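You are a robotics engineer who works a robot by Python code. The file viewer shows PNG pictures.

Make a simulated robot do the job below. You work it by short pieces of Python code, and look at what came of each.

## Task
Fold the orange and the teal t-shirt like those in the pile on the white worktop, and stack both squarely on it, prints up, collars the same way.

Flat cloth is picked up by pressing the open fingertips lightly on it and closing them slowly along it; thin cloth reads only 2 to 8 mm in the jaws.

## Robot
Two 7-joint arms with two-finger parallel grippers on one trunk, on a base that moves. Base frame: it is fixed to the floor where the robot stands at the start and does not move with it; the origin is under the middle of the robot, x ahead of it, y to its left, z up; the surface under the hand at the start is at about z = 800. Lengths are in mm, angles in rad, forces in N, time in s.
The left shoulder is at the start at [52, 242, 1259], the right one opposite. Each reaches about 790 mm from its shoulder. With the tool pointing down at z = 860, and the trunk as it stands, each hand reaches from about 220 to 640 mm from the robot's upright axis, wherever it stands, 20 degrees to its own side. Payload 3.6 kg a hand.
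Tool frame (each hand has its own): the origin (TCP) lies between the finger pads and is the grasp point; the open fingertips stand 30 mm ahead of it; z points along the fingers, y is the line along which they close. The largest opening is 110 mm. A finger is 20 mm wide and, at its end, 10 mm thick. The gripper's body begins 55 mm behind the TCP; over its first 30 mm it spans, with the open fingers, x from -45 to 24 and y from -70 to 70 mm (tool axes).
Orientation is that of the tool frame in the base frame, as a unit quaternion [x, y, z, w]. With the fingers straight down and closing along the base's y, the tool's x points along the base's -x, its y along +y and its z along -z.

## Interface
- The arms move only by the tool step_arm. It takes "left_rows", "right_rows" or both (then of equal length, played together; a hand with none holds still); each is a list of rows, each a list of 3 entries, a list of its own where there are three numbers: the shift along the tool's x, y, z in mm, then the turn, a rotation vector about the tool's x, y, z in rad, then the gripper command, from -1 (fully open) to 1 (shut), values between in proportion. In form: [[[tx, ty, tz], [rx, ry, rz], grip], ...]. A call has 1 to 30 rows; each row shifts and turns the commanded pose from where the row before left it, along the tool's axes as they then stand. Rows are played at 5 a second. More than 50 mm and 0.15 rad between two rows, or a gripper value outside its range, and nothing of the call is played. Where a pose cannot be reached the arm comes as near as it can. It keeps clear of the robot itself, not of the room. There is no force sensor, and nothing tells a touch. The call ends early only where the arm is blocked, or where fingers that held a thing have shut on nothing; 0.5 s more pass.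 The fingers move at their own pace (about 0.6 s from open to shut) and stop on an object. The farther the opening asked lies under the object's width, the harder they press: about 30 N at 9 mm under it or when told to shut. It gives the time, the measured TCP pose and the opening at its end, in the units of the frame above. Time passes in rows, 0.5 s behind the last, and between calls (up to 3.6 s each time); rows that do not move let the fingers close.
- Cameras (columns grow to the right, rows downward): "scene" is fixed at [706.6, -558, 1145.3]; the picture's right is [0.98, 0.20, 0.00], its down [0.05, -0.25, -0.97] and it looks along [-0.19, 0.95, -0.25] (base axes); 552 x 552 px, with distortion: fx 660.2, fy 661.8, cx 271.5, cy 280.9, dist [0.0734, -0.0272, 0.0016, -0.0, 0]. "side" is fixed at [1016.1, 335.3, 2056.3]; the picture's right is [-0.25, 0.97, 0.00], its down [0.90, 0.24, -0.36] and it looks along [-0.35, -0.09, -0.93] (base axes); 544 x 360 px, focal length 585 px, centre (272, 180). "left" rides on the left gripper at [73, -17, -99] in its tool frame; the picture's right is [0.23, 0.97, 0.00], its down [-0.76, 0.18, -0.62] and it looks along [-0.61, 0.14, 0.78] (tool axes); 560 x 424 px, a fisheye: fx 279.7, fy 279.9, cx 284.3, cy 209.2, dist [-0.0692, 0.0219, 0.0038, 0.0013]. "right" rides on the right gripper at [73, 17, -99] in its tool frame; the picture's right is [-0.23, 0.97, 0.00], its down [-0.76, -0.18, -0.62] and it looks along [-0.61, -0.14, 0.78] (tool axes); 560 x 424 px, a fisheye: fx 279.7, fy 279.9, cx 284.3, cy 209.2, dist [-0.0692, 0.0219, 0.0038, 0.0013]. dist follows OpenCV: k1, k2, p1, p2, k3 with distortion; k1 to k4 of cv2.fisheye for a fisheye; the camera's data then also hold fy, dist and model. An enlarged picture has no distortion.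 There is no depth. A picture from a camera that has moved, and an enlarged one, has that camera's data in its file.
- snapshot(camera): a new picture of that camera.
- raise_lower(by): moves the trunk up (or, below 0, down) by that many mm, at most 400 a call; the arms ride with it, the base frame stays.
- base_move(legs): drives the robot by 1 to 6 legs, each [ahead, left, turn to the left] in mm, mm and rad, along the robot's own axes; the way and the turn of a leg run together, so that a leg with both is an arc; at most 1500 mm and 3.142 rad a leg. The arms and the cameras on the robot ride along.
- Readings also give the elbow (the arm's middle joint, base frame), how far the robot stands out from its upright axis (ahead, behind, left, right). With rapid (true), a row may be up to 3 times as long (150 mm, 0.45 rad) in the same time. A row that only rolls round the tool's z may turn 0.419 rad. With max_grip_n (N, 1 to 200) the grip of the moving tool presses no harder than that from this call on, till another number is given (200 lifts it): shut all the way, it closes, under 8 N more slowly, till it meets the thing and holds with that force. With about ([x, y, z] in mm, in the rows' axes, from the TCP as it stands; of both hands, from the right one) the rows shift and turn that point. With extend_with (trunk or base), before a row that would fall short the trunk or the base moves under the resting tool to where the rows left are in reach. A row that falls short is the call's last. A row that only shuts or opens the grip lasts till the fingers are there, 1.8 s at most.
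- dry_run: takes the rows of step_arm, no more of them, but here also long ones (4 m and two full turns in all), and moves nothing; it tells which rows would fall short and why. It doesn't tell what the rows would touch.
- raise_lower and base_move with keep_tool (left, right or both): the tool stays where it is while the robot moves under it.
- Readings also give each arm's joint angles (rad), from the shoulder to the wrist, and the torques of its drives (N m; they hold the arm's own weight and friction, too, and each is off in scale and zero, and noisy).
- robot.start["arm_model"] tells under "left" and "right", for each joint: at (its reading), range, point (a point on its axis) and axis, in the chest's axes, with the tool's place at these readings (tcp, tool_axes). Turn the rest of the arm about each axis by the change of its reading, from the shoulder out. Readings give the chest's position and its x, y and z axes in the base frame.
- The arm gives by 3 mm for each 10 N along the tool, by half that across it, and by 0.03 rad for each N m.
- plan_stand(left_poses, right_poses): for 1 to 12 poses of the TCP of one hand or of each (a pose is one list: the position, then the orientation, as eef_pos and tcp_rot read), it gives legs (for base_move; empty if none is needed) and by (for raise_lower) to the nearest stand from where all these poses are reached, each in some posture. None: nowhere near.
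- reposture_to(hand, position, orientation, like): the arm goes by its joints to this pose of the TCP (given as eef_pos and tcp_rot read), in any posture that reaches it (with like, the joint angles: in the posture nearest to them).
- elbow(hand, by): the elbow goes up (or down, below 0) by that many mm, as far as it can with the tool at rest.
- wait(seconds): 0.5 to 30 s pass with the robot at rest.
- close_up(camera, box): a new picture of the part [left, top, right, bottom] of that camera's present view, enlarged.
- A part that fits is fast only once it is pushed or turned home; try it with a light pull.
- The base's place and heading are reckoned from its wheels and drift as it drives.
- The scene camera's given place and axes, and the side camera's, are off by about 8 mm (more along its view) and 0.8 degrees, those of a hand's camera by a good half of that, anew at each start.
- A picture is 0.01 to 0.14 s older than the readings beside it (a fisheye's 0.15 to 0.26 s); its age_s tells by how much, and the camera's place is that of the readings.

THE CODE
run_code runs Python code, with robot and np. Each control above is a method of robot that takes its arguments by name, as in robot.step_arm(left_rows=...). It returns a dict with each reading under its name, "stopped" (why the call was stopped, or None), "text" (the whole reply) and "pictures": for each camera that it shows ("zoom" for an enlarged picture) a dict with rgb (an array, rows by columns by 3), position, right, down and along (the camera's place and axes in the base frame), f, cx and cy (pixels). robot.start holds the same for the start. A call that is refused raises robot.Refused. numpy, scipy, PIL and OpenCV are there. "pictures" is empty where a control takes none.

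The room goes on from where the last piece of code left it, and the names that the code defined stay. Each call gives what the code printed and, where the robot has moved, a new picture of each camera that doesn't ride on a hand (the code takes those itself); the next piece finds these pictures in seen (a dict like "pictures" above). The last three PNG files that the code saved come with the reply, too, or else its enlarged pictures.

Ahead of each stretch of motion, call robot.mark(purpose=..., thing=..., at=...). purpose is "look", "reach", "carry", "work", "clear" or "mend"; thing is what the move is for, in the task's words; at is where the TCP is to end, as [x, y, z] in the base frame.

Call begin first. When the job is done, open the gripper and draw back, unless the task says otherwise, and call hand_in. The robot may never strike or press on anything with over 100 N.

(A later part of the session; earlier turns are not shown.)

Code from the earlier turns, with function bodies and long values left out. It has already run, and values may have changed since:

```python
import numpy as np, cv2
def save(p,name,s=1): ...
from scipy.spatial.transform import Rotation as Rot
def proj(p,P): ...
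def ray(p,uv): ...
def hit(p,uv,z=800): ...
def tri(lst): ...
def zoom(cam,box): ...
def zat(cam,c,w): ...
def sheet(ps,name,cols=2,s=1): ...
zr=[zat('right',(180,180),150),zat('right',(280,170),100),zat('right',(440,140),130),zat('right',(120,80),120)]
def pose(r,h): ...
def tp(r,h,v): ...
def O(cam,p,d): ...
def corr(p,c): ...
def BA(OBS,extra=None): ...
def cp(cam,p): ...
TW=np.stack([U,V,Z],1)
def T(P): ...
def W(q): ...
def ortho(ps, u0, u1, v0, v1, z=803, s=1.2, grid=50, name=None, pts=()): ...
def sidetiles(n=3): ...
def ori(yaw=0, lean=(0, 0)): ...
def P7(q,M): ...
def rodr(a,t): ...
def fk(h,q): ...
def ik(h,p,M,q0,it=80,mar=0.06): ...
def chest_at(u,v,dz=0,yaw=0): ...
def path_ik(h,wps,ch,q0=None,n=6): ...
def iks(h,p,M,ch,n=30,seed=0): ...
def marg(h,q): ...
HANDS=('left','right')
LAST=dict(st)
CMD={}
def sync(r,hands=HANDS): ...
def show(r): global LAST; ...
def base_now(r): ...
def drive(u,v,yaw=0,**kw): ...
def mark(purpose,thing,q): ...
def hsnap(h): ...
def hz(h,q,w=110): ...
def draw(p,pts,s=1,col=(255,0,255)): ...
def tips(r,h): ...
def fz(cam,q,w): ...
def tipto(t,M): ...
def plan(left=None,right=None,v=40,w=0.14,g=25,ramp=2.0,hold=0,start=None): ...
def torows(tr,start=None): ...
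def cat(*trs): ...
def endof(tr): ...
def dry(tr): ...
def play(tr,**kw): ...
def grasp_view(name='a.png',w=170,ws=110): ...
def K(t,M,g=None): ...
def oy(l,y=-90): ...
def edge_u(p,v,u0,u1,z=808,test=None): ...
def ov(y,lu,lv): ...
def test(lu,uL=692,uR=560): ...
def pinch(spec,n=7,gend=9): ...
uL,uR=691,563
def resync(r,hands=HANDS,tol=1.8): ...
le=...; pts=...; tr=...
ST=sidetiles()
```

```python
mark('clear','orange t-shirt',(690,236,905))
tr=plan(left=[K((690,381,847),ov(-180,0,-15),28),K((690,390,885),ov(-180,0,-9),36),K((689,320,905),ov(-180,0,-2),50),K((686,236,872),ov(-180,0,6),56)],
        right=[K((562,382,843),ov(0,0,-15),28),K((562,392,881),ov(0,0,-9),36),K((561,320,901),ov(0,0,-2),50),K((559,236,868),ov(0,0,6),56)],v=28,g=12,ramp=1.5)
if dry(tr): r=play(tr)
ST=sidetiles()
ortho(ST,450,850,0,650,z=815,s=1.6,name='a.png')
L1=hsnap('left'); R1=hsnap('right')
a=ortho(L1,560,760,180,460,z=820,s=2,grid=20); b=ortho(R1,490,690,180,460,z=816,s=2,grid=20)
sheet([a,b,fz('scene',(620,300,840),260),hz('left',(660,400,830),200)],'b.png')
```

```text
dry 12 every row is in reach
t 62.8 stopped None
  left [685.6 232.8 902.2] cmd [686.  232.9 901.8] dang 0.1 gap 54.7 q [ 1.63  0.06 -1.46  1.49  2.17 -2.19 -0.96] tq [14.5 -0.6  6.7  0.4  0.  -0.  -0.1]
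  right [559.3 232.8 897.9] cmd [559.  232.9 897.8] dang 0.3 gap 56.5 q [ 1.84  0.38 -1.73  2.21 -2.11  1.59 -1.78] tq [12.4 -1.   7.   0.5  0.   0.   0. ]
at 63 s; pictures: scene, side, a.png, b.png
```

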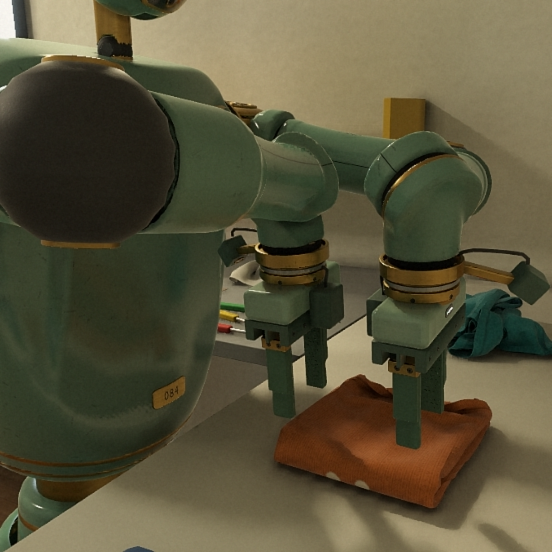

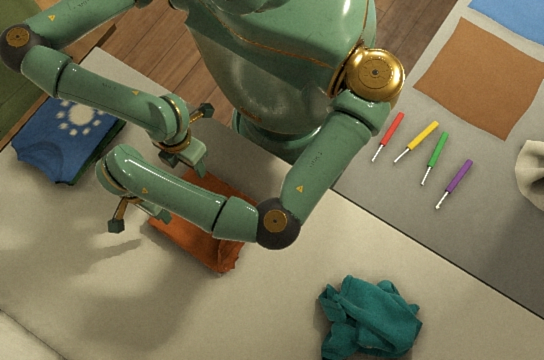

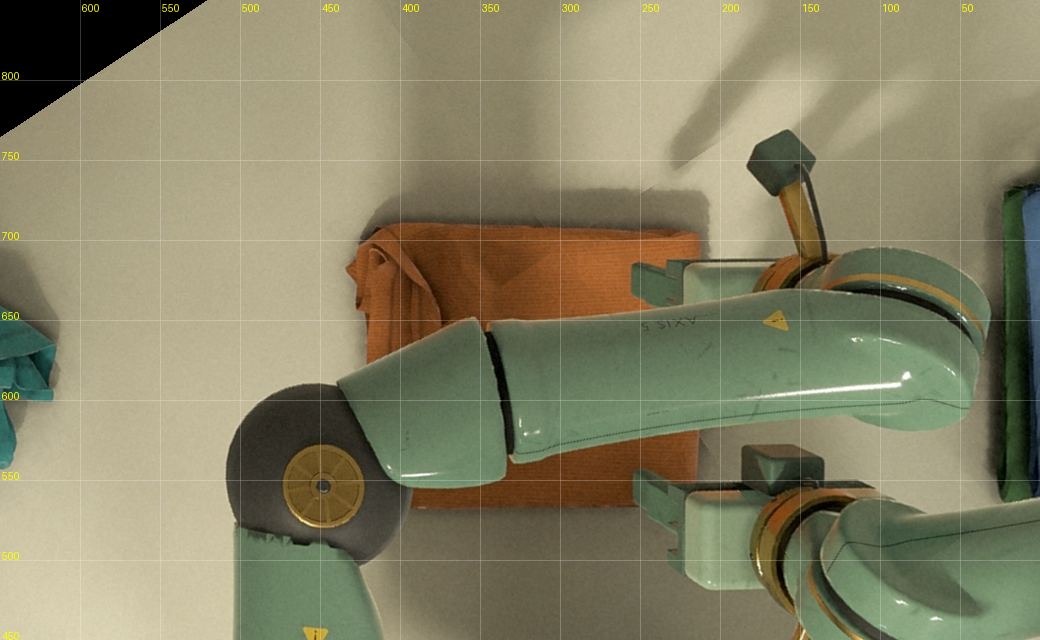

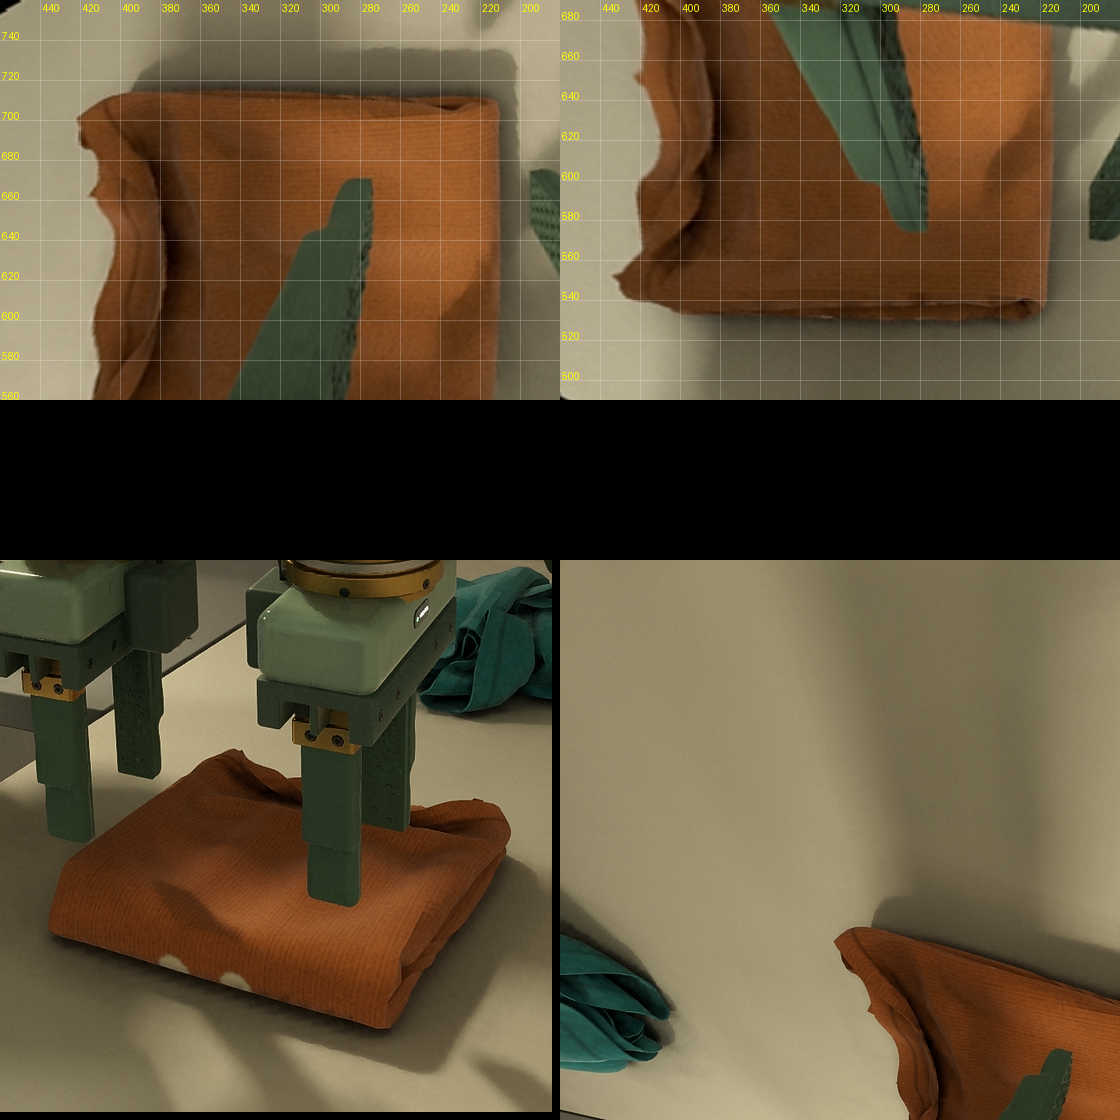

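```python
def chest(r=None):
    r=r or LAST; return T(r['chest position']),TW.T@np.array(r['chest axes']).T
ch=chest(); print(ch, base_now(LAST))
qR=np.array(LAST['right_joint angles']); qL=np.array(LAST['left_joint angles'])
def wfk(h,q,ch):
    a,B,pts,_=fk(h,q); return ch[0]+ch[1]@a,ch[1]@B,ch[0]+pts@ch[1].T
print(wfk('right',qR,ch)[0])
print('leg',T(hit(cp('right',zr[3]),(90,92),0)))
for A,B in (((559,233,898),(559,200,930)),((540,100,960),(559,200,930)),((540,100,960),(559,120,960)),((520,40,980),(550,100,980))):
    qa=path_ik('right',[(A,ov(0,0,0))],ch,q0=qR)[0][0]
    qb=[q for q in iks('right',B,ov(0,0,0),ch,n=40) if q[5]<0 and q[4]>0]
    qb=min(qb,key=lambda q:np.abs(q-qa)[:3].sum())
    print(A,B,qa.round(2),qb.round(2))
    for s in np.linspace(0,1,9): 
        p,M,_=wfk('right',qa+(qb-qa)*s,ch); print('    ',p.round(),M[:,2].round(2))
```

```text
(array([ 283.402,  259.865, 1120.7  ]), array([[ 0.977, -0.002,  0.214],
       [ 0.002,  1.   ,  0.   ],
       [-0.214,  0.   ,  0.977]])) (array([203.492, 262.054]), np.float64(0.00014525251202462952))
[559.145 232.487 898.704]
leg [ 298.811 -928.914    0.   ]
(559, 233, 898) (559, 200, 930) [ 1.88  0.3  -1.76  2.16 -2.08  1.66 -1.79] [ 1.91  0.43 -1.67  2.24  2.17 -1.76  2.35]
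     [559. 233. 898.] [ 0.  0. -1.]
     [485. 278. 924.] [-0.39  0.26 -0.88]
     [445. 328. 985.] [-0.6   0.55 -0.58]
     [ 461.  375. 1049.] [-0.52  0.81 -0.27]
     [ 521.  401. 1077.] [-0.21  0.97 -0.15]
     [ 586.  393. 1053.] [ 0.14  0.95 -0.29]
     [617. 348. 997.] [ 0.3   0.74 -0.6 ]
     [602. 278. 946.] [ 0.23  0.39 -0.89]
     [559. 200. 930.] [-0. -0. -1.]
(540, 100, 960) (559, 200, 930) [ 2.14  0.79 -1.79  2.45 -1.89  1.69 -2.04] [ 1.91  0.43 -1.67  2.24  2.17 -1.76  2.35]
     [543. 101. 960.] [-0.01 -0.   -1.  ]
     [484. 173. 979.] [-0.34  0.32 -0.89]
     [ 455.  244. 1031.] [-0.51  0.63 -0.59]
     [ 477.  302. 1087.] [-0.41  0.87 -0.28]
     [ 537.  336. 1107.] [-0.11  0.98 -0.15]
     [ 598.  339. 1076.] [ 0.21  0.93 -0.29]
     [ 624.  311. 1013.] [ 0.34  0.72 -0.61]
     [605. 259. 954.] [ 0.24  0.38 -0.89]
     [559. 200. 930.] [-0. -0. -1.]
(540, 100, 960) (559, 120, 960) [ 2.14  0.79 -1.79  2.45 -1.89  1.69 -2.04] [ 2.    0.73 -1.66  2.38  2.28 -1.8   2.2 ]
     [543. 101. 960.] [-0.01 -0.   -1.  ]
     [483. 168. 983.] [-0.34  0.34 -0.88]
     [ 457.  232. 1042.] [-0.48  0.66 -0.57]
     [ 484.  280. 1102.] [-0.35  0.9  -0.25]
     [ 550.  300. 1127.] [-0.01  0.99 -0.12]
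     [ 615.  286. 1098.] [ 0.32  0.91 -0.27]
     [ 639.  243. 1036.] [ 0.44  0.67 -0.6 ]
     [613. 183. 980.] [ 0.29  0.34 -0.89]
     [559. 120. 960.] [-0.  0. -1.]
(520, 40, 980) (550, 100, 980) [ 2.65  0.9  -2.28  2.45 -1.57  1.48 -2.29] [ 2.79  0.52 -2.41  2.43  2.37 -1.04  1.62]
     [538.  42. 984.] [-0.08 -0.01 -1.  ]
     [ 497.  108. 1001.] [-0.3   0.3  -0.91]
     [ 485.  171. 1036.] [-0.36  0.59 -0.72]
     [ 508.  219. 1070.] [-0.24  0.8  -0.55]
     [ 554.  241. 1083.] [ 0.01  0.88 -0.48]
     [ 600.  231. 1068.] [ 0.25  0.79 -0.55]
     [ 622.  195. 1032.] [ 0.37  0.57 -0.74]
     [604. 146. 996.] [ 0.28  0.27 -0.92]
     [550. 100. 980.] [ 0.  0. -1.]
at 63 s; pictures: none, as the robot has not moved
```

```python
resync(LAST)
for lu in (6,9,12):
    ML=ov(-180,-lu,9); MR=ov(-180,lu,9)
    ap=plan(left=[K((690,234,868),ov(-180,-lu*.7,8),48),K((691,231,858),ML,44),K((691,230,848),ML,44)],right=[K((548,230,868),ov(-70,lu+3,8),48),K((552,232,858),ov(-150,lu+2,9),44),K((554,233,845),MR,44)],w=0.145)
    dn=plan(left=[K((691,230,805),ML,44),K((691,245,805),ov(-180,-lu,16),0),K((691,260,1050),ov(-180,-lu,0),0)],right=[K((554,233,801),MR,44),K((554,248,801),ov(-180,lu,16),0),K((554,262,1046),ov(-180,lu,0),0)],start=endof(ap))
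    print(lu); dry(cat(ap,dn))
```

```text
6
dry 36 every row is in reach
9
dry 36 every row is in reach
12
dry 36 every row is in reach
at 63 s; pictures: scene, side
```

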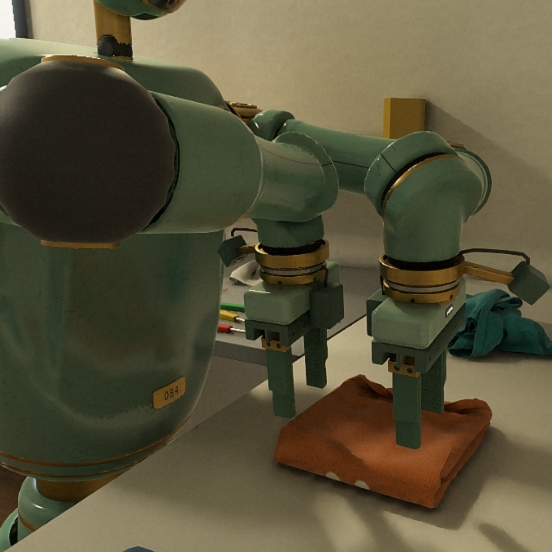

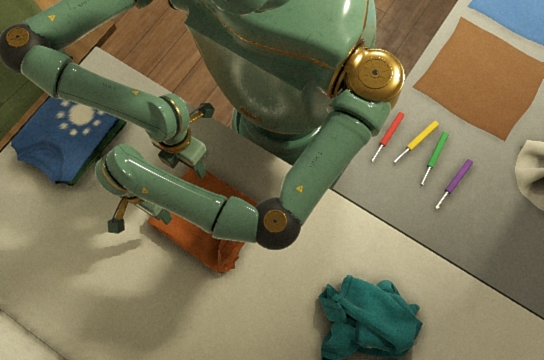

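```python
lu=8
ML=ov(-180,-lu,9); MR=ov(-180,lu,9)
mark('reach','orange t-shirt',(695,225,835))
tr=plan(left=[K((690,234,870),ov(-180,-lu*.8,8),48),K((690,231,860),ML,44),K((690,230,845),ML,44),K((690,230,805),ML,44)],
        right=[K((548,230,868),ov(-80,lu+3,8),48),K((552,232,858),ov(-160,lu+2,9),44),K((554,233,843),MR,44),K((554,233,800.5),MR,44)],w=0.145,v=16,ramp=1.5)
if dry(tr): r=play(tr)
gv=grasp_view(w=200,ws=130)
```

```text
dry 27 every row is in reach
t 68.6 stopped None
  left [693.4 224.4 837. ] cmd [694.2 225.3 834.3] dang 0.1 gap 44.8 q [ 1.51 -0.05 -1.49  1.21  2.13 -2.19 -1.12] tq [11.5 -0.7  3.5  0.9  0.1  0.2 -0.1]
  right [550.3 228.2 833.1] cmd [549.8 228.3 829.8] dang 0.4 gap 44.5 q [ 1.45  0.43 -1.64  2.3  -2.7   1.82  1.3 ] tq [ 9.4 -0.2  2.6  1.6  0.4  0.4  0.2]
at 69 s; pictures: scene, side, a.png
```

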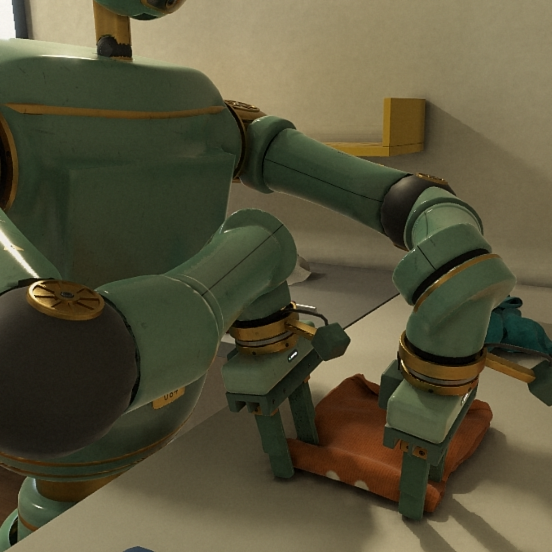

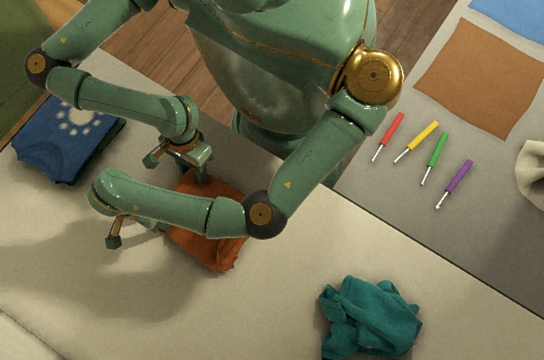

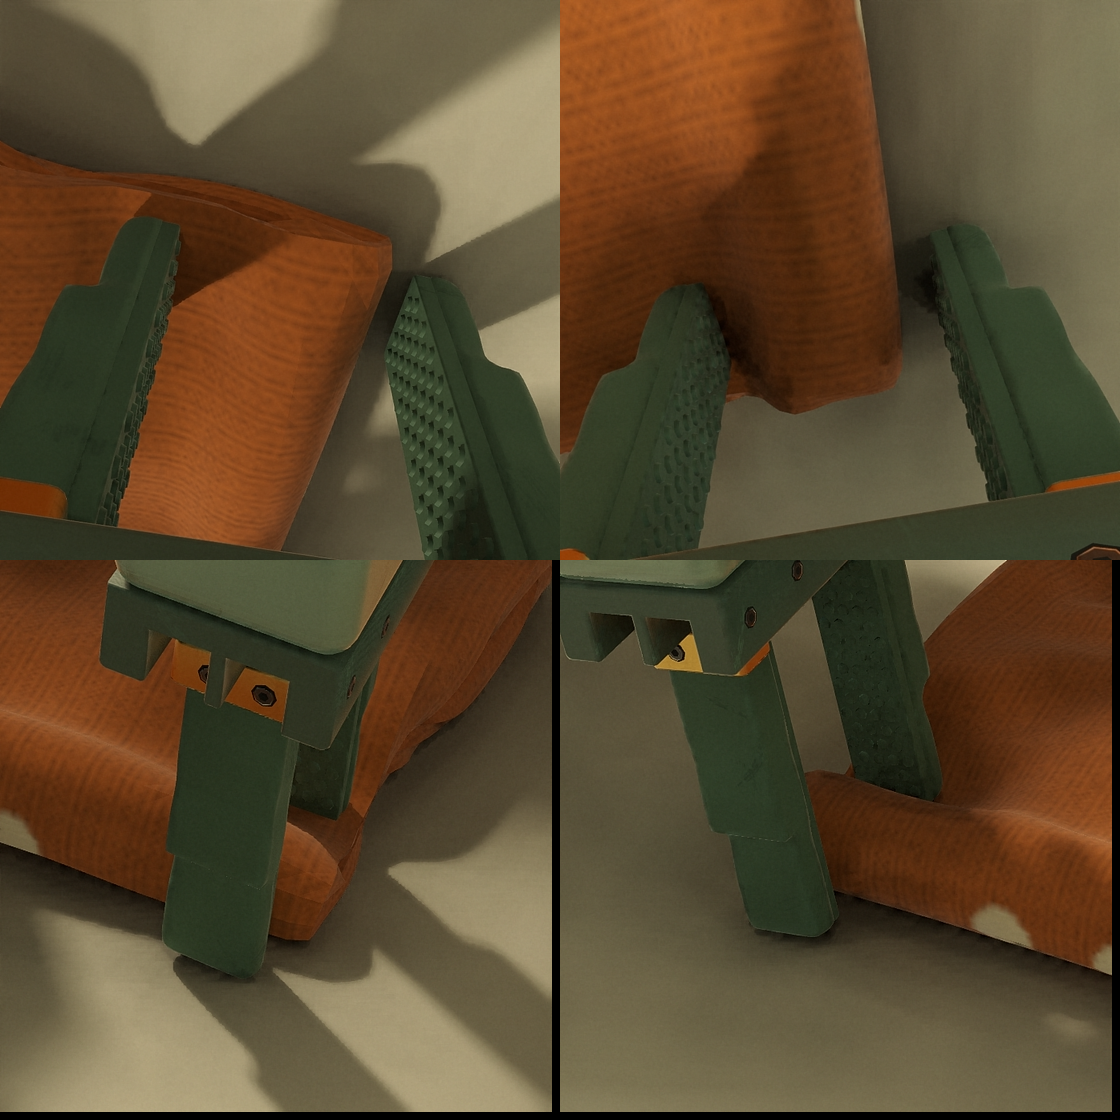

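```python
print(T(LAST['right_elbow']),T(LAST['left_elbow']))
mark('reach','orange t-shirt',(695,236,835))
r=play(pinch({'left':((690,242,806),ov(-180,-lu,11)),'right':((554,246,801.5),ov(-180,lu,11))},n=7,gend=9))
gv=grasp_view(w=200,ws=130)
```

```text
[ 581.594  -84.452 1017.   ] [ 600.988  458.862 1033.9  ]
t 70.5 stopped None
  left [693.4 234.4 838.7] cmd [694.1 236.3 835.2] dang 0.5 gap 8.3 q [ 1.52 -0.03 -1.51  1.23  2.16 -2.21 -1.1 ] tq [12.1  0.5  3.2 -0.4 -0.4 -0.3 -0.2]
  right [550.1 239.6 834. ] cmd [549.9 240.3 830.7] dang 0.2 gap 7.6 q [ 1.43  0.41 -1.62  2.28 -2.7   1.8   1.31] tq [ 8.7 -1.4  3.7  2.   0.4 -0.1  0. ]
at 72 s; pictures: scene, side, a.png
```

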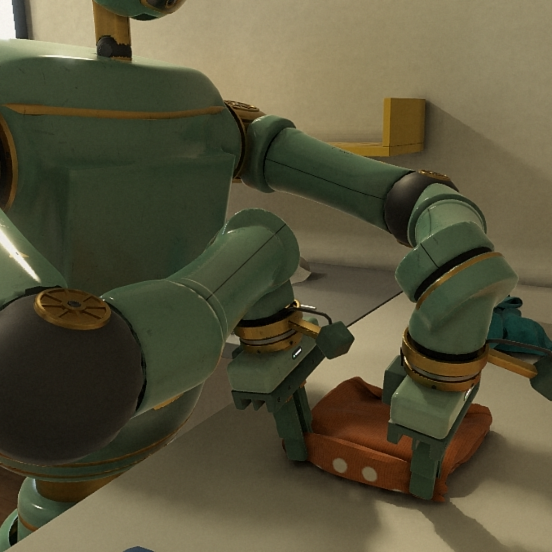

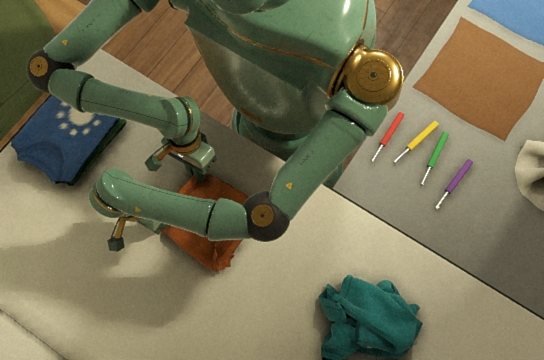

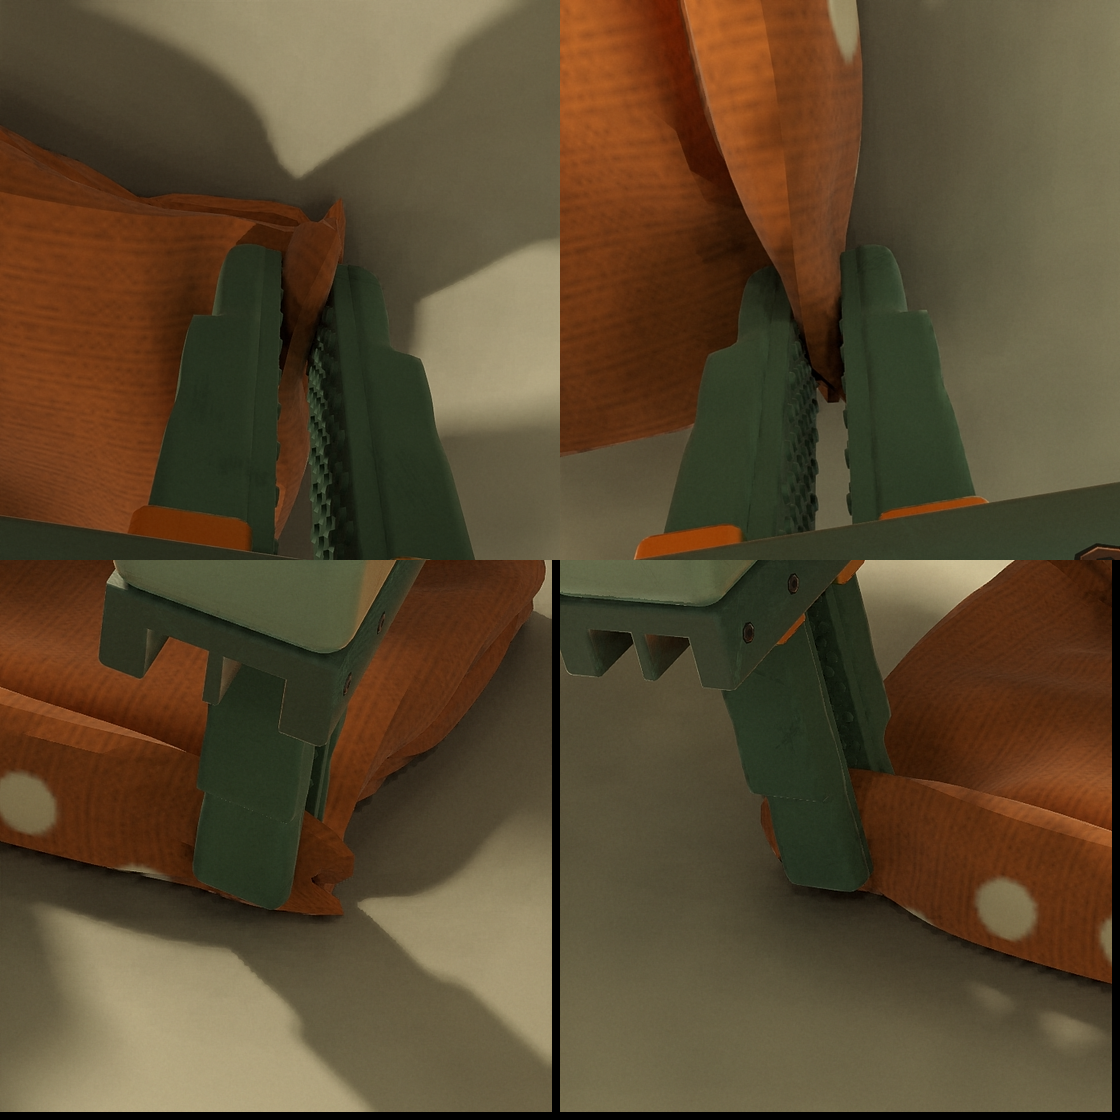

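```python
resync(LAST,tol=5)
def pair(c,a,lean,half=68,lu=8,dzl=2,dzr=-2,offL=(0,0),offR=(0,0)):
    # two hands on a line through c; a=0: left is far (+u); a=90: left is at +v. lean>0: fingers point to the print side
    Rz=Rot.from_euler('z',a,degrees=True).as_matrix(); d=Rz@np.array([1.,0,0]); c=np.array(c,float)
    return (K(c+half*d+[offL[0],offL[1],dzl],Rz@ov(-180,-lu,-lean)),K(c-half*d+[offR[0],offR[1],dzr],Rz@ov(-180,lu,-lean)))
def pairs(lst,**kw):
    ps=[pair(*e[:3],**kw) for e in lst]
    g=[e[3] if len(e)>3 else None for e in lst]
    return dict(left=[p[0][:2]+(x,) for p,x in zip(ps,g)],right=[p[1][:2]+(x,) for p,x in zip(ps,g)])
tr=plan(**pairs([((622,268,875),0,-5),((622,290,975),0,0),((630,280,1042),8,4),((700,230,1055),50,10),((800,185,1055),90,15)]),v=26,w=0.12)
ok=dry(tr)
if ok:
    mark('carry','orange t-shirt',(790,185,1085))
    r=play(tr)
save(fz('scene',(720,200,950),420),'a.png',1.5)
```

```text
dry 25 every row is in reach
t 80.9 stopped None
  left [ 792.2  256.6 1085. ] cmd [ 792.3  257.1 1085.7] dang 0.2 gap 6.7 q [ 2.12  0.18 -1.58  1.29  2.25 -1.77  0.11] tq [16.   2.8  5.9 -2.2 -0.4 -0.3 -0.1]
  right [ 792.7  113.  1081.7] cmd [ 792.3  112.9 1081.7] dang 0.3 gap 7.4 q [ 2.12  0.6  -1.58  1.56 -2.    1.79 -1.15] tq [15.8 -1.   7.4 -1.2 -0.4 -0.1 -0. ]
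at 81 s; pictures: scene, side, a.png
```

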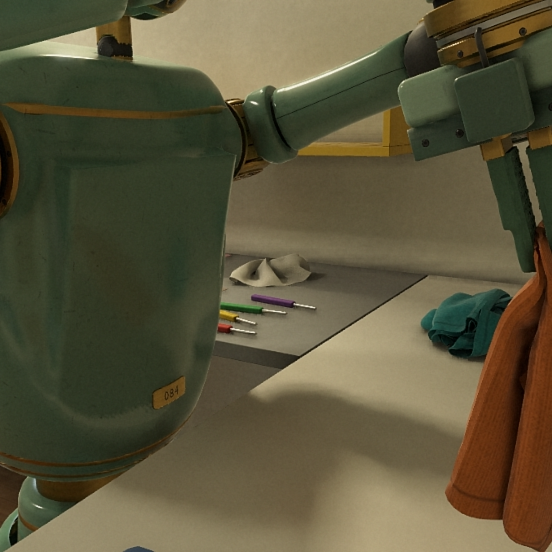

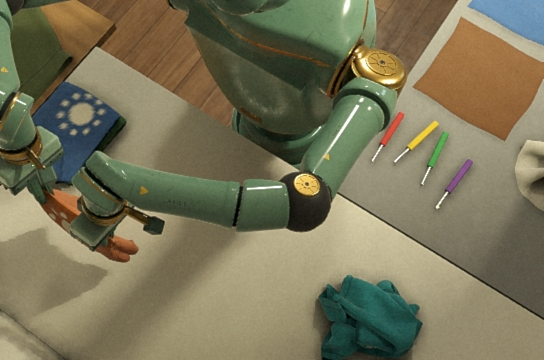

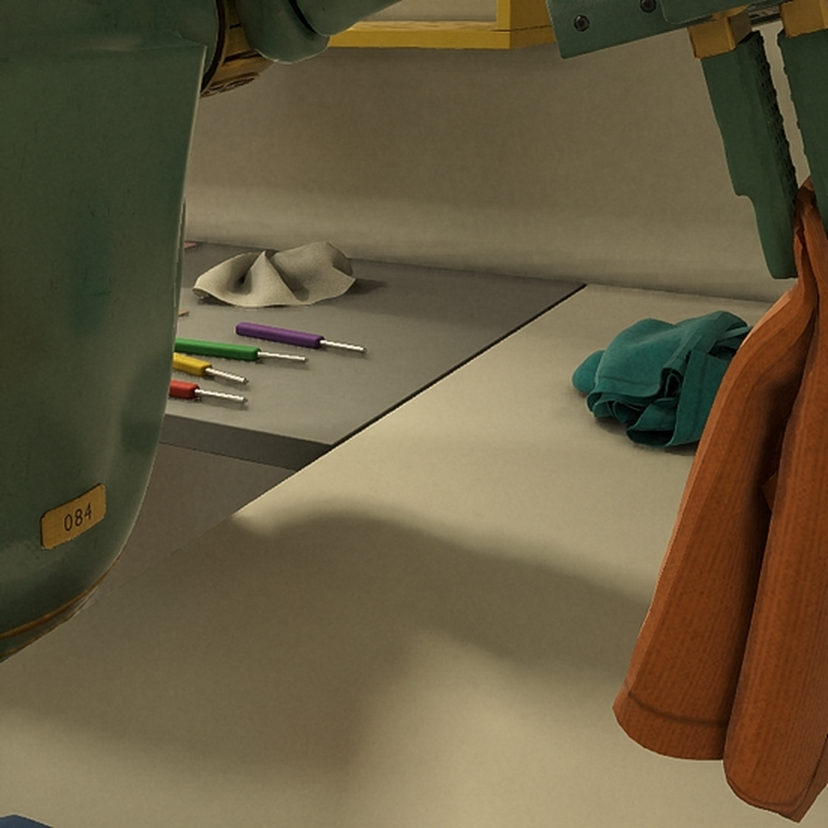

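```python
def atv(p,uv,v):
    d=T(ray(p,uv)); o=T(p['position']); return o+d*(v-o[1])/d[1]
def atu(p,uv,u):
    d=T(ray(p,uv)); o=T(p['position']); return o+d*(u-o[0])/d[0]
c=cp('scene',seen['scene'])
for uv in ((447,492),(500,519),(535,548),(545,270)): print(atv(c,uv,105).round())
mark('carry','orange t-shirt',(720,-68,1085))
r=drive(132,8)
ST=sidetiles()
ortho(ST,450,850,-200,200,z=836,s=2,name='a.png')
L1=hsnap('left'); R1=hsnap('right'); sheet([L1,R1],'b.png',s=1.3)
print(r['text'])
```

```text
[745. 105. 894.]
[780. 105. 885.]
[802. 105. 872.]
[ 795.  105. 1056.]
t 84.0 stopped None
  left [ 720.3    4.2 1085.1] cmd [ 720.3    4.2 1085.1] dang 0.0 gap 6.7 q [ 2.12  0.18 -1.58  1.29  2.25 -1.77  0.11] tq [15.5  2.   6.  -2.1 -0.3 -0.2 -0.1]
  right [ 720.4 -138.8 1081.5] cmd [ 720.4 -138.8 1081.5] dang 0.0 gap 7.4 q [ 2.12  0.6  -1.58  1.56 -2.    1.79 -1.14] tq [16.6 -0.6  6.9 -2.  -0.5  0.   0. ]
  base (array([136.874,   5.355]), np.float64(0.004145252512024633)) chest [ 211.    6. 1120.] [ 0.924 -0.316 -0.214]
t: 84.0
left_eef_pos: [682.1, -231.6, 1085.1]
left_tcp_rot: [0.805, 0.575, 0.019, 0.146]
left_finger_gap: 6.7
left_joint angles: [2.121, 0.175, -1.58, 1.29, 2.248, -1.772, 0.108]
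left_joint torques: [15.5, 2.05, 6.03, -2.14, -0.33, -0.16, -0.1]
left_elbow: [585.0, 88.1, 1219.2]
right_eef_pos: [635.4, -366.8, 1081.5]
right_tcp_rot: [0.806, 0.573, 0.132, 0.068]
right_finger_gap: 7.4
right_joint angles: [2.119, 0.597, -1.585, 1.559, -1.997, 1.789, -1.143]
right_joint torques: [16.64, -0.62, 6.93, -1.95, -0.48, 0.03, 0.0]
right_elbow: [338.1, -525.2, 1206.2]
trunk travel left (down, up): [-234.0, 530.0]
robot x, y, heading: [131.1, -39.7, -0.329]
stands out: [630.0, 310.0, 330.0, 460.0]
chest position: [201.9, -63.0, 1120.4]
chest axes: [[0.9244, -0.3157, -0.2143], [0.323, 0.9464, -0.0008], [0.2031, -0.0684, 0.9768]]
at 84 s; pictures: scene, side, a.png, b.png
```

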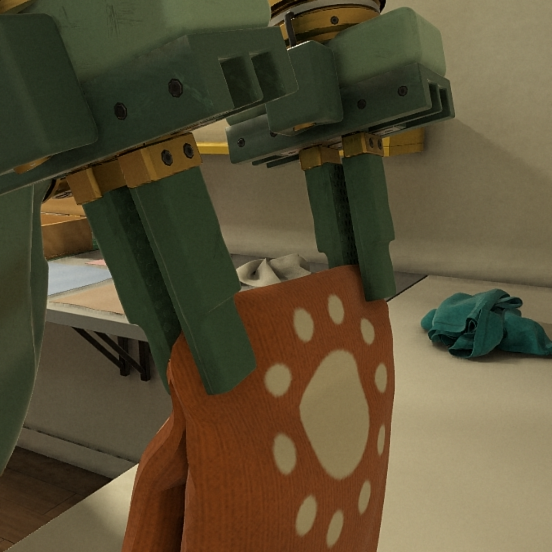

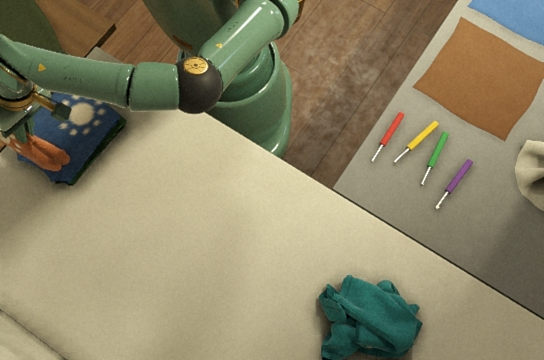

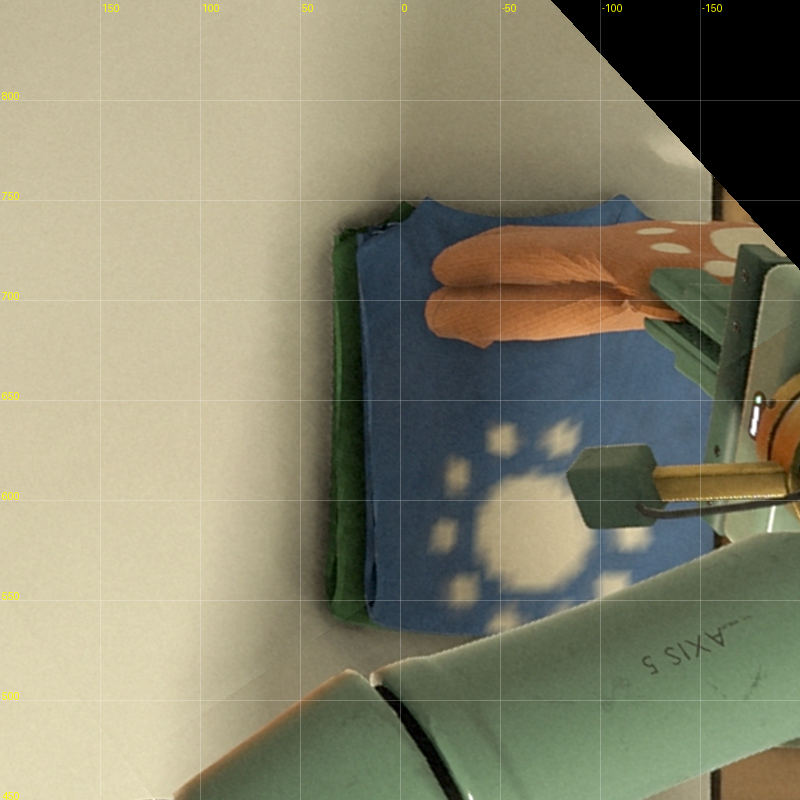

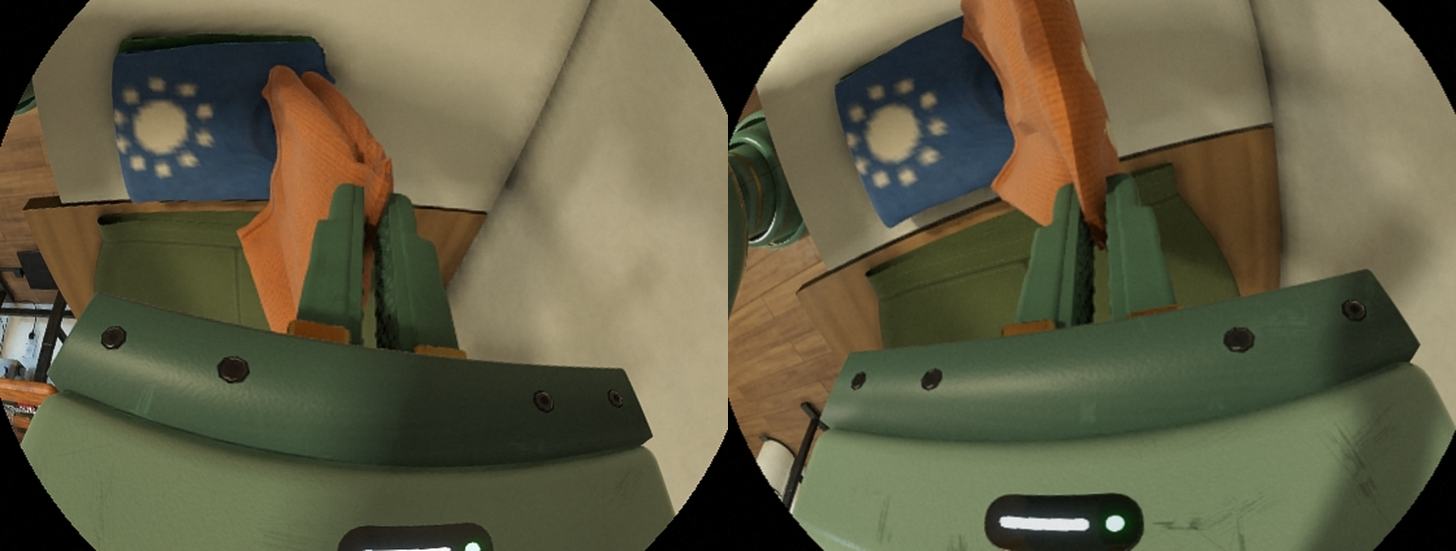

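```python
zl_=hz('left',(640,-60,836),260); zr_=hz('right',(620,-70,836),230)
a=ortho([L1,zl_],500,790,-200,60,z=837,s=2,grid=20); b=ortho([R1,zr_],500,790,-200,60,z=834,s=2,grid=20)
tt=tips(LAST,'left')+tips(LAST,'right')
sheet([a,b,draw(cp('scene',seen['scene']),tt),draw(fz('side',(720,0,1000),120),tt)],'a.png')
```

```text
at 84 s; pictures: a.png
```

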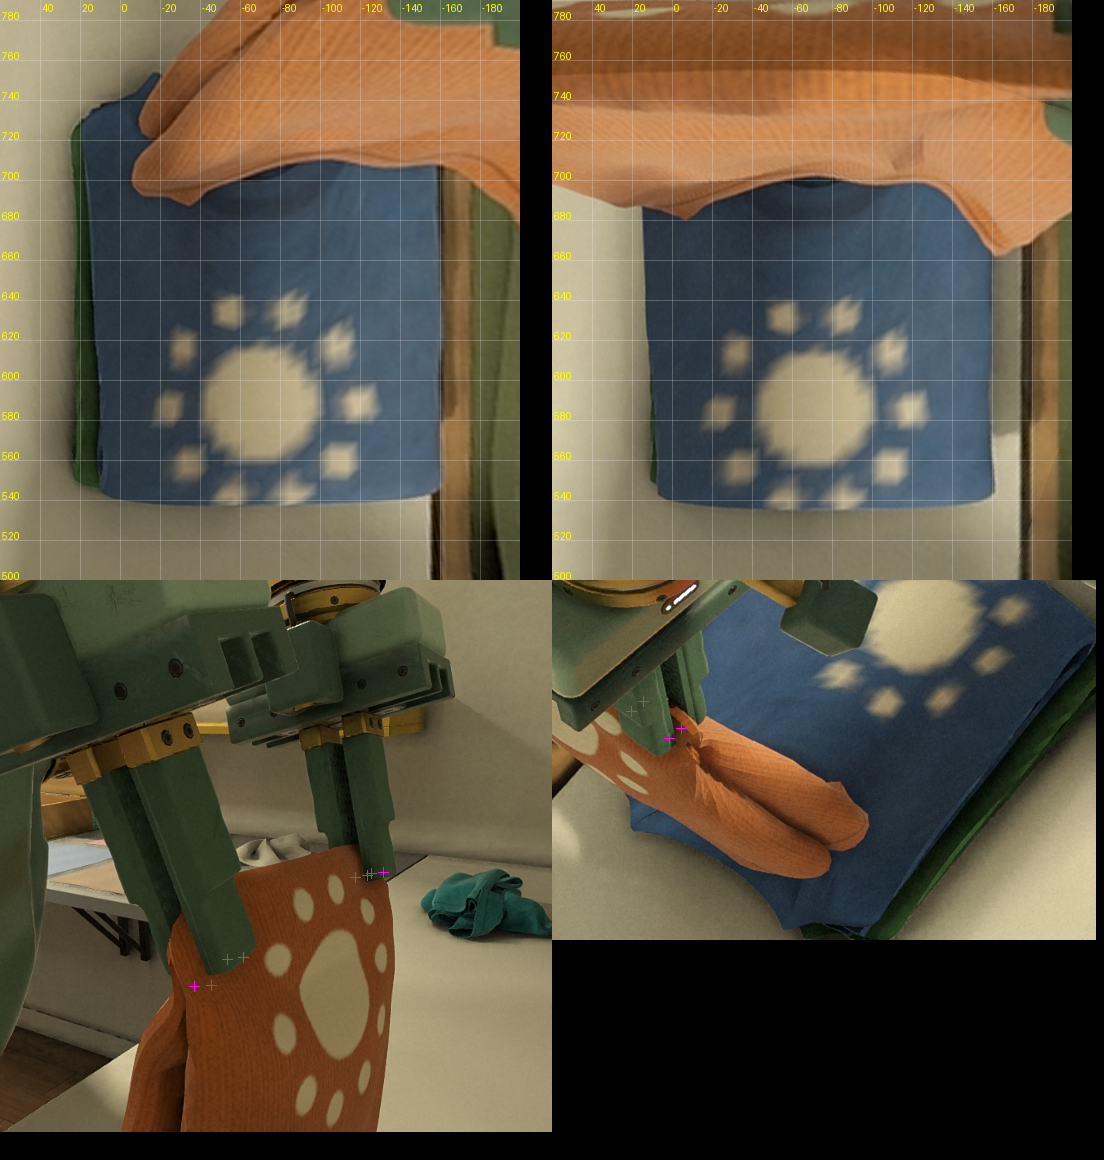

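```python
vc=-72
for le in (38,33,28,22):
    tr=plan(**pairs([((768,vc,1038),90,18),((766,vc,1008),90,20),((712,vc,985),90,22),((642,vc,936),90,(22+le)/2),((592,vc,882),90,le-2),((567,vc,856),90,le)],dzl=1.5,dzr=-2),v=20,w=0.12)
    ex=plan(**pairs([((540,vc,895),90,le-10,30)]),start=endof(tr))
    if dry(cat(tr,ex)): break
print(le)
mark('carry','orange t-shirt',(550,vc,882))
r=play(tr)
ST=sidetiles()
ortho(ST,450,850,-200,200,z=860,s=2,name='a.png')
L1=hsnap('left'); R1=hsnap('right'); sheet([L1,R1],'b.png',s=1.3)
```

```text
dry 23 right hand would fall short: row 17, 18, 19 (row 17: joint 4, 5 at its end (1 is at the shoulder); short by 10.0 mm and 0.017 rad; the last pose is in reach with the trunk moved by 50.0 mm; with extend_with the robot looks for a place from which the rows are in reach)
dry 23 right hand would fall short: row 19, 21, 22 (row 19: joint 4, 5 at its end (1 is at the shoulder); short by 4.0 mm and 0.0 rad; the last pose is in reach with the trunk moved by 50.0 mm; with extend_with the robot looks for a place from which the rows are in reach)
dry 23 every row is in reach
28
t 88.6 stopped None
  left [552.4  -1.2 883.9] cmd [553.    0.  883.7] dang 0.6 gap 6.8 q [ 1.9   0.22 -1.91  2.18  1.43 -1.61  1.  ] tq [11.3  1.3  4.   0.3  0.4 -0.2 -0.1]
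  right [ 552.5 -144.4  880.5] cmd [ 553.  -144.   880.2] dang 0.6 gap 7.4 q [ 1.72  0.87 -1.81  2.48 -2.83  1.6  -0.31] tq [10.3  0.7  4.5  0.9 -0.2  0.5  0.1]
at 90 s; pictures: scene, side, a.png, b.png
```

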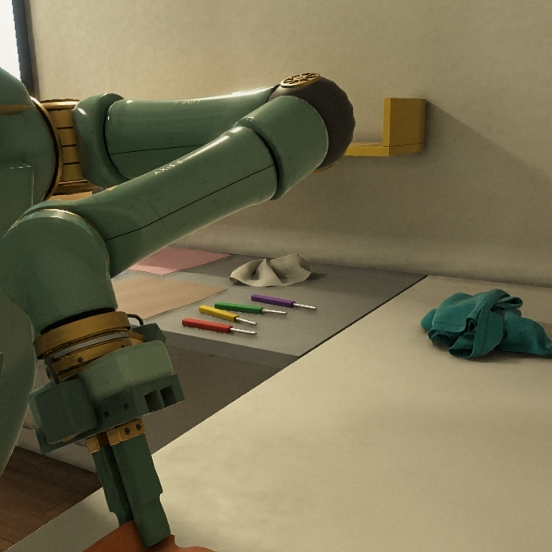

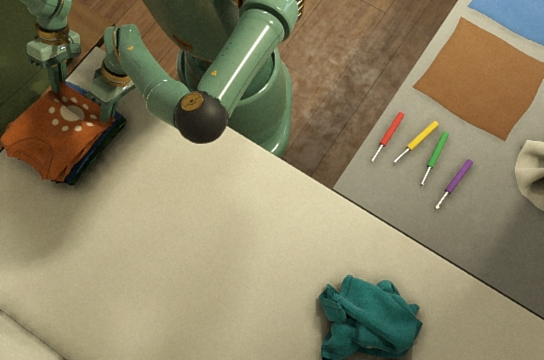

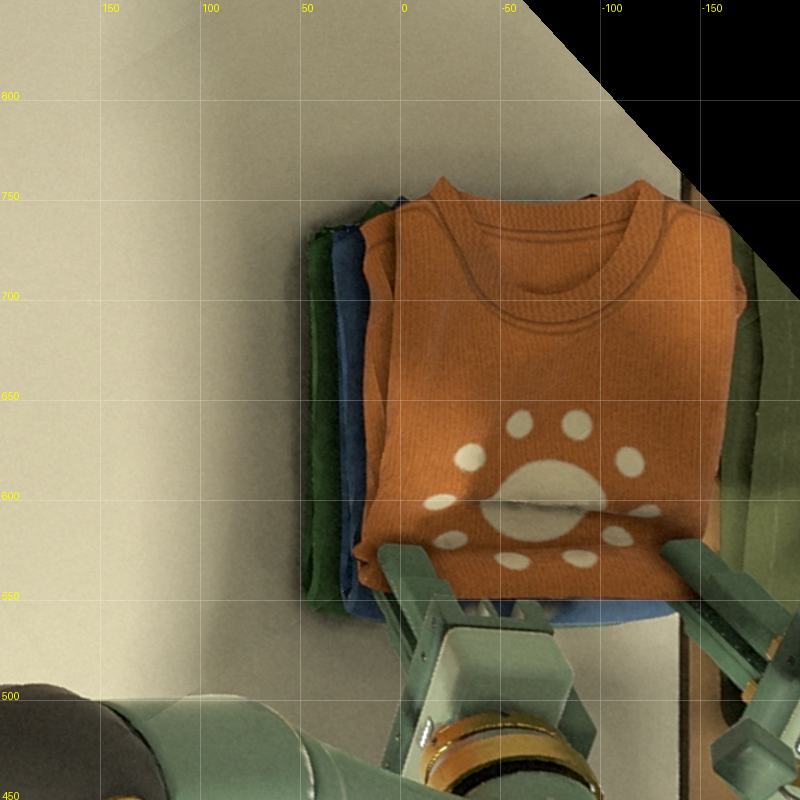

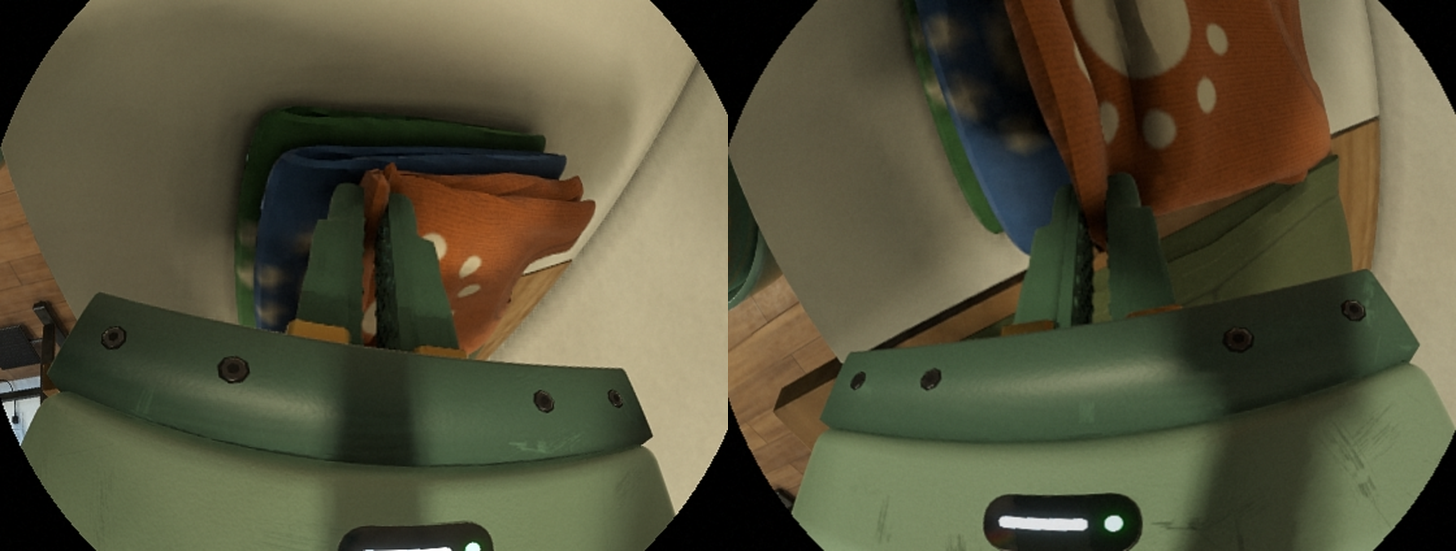

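```python
resync(LAST,tol=2.5)
a=plan(**pairs([((560,vc,858),90,25)],dzl=1.5,dzr=-2),ramp=.5)
b=plan(**pairs([((558,vc,861),90,24,28),((540,vc,900),90,16,36),((535,vc,960),90,6,50)],dzl=1.5,dzr=-2),v=26,g=12,ramp=1,start=endof(a))
if dry(cat(a,b)):
    mark('clear','orange t-shirt',(532,vc,990))
    r=play(cat(a,b))
ST=sidetiles()
ortho(ST,450,850,-200,200,z=870,s=2,name='a.png')
L1=hsnap('left'); R1=hsnap('right'); sheet([hz('left',(640,-60,860),260),fz('side',(640,-60,860),150)],'b.png',s=1.3)
```

```text
dry 9 every row is in reach
t 92.9 stopped None
  left [531.9  -0.7 990.4] cmd [531.9   0.2 991. ] dang 0.4 gap 50.6 q [ 2.1   0.3  -1.66  2.04  2.18 -1.57  0.62] tq [12.4  0.9  6.3 -1.8 -0.1  0.1 -0.1]
  right [ 531.6 -145.4  987.9] cmd [ 531.9 -144.2  987.5] dang 0.3 gap 49.9 q [ 1.95  0.87 -1.52  2.33 -2.02  1.77 -0.65] tq [10.9 -0.9  6.4 -0.5 -0.2 -0.1  0.1]
at 93 s; pictures: scene, side, a.png, b.png
```

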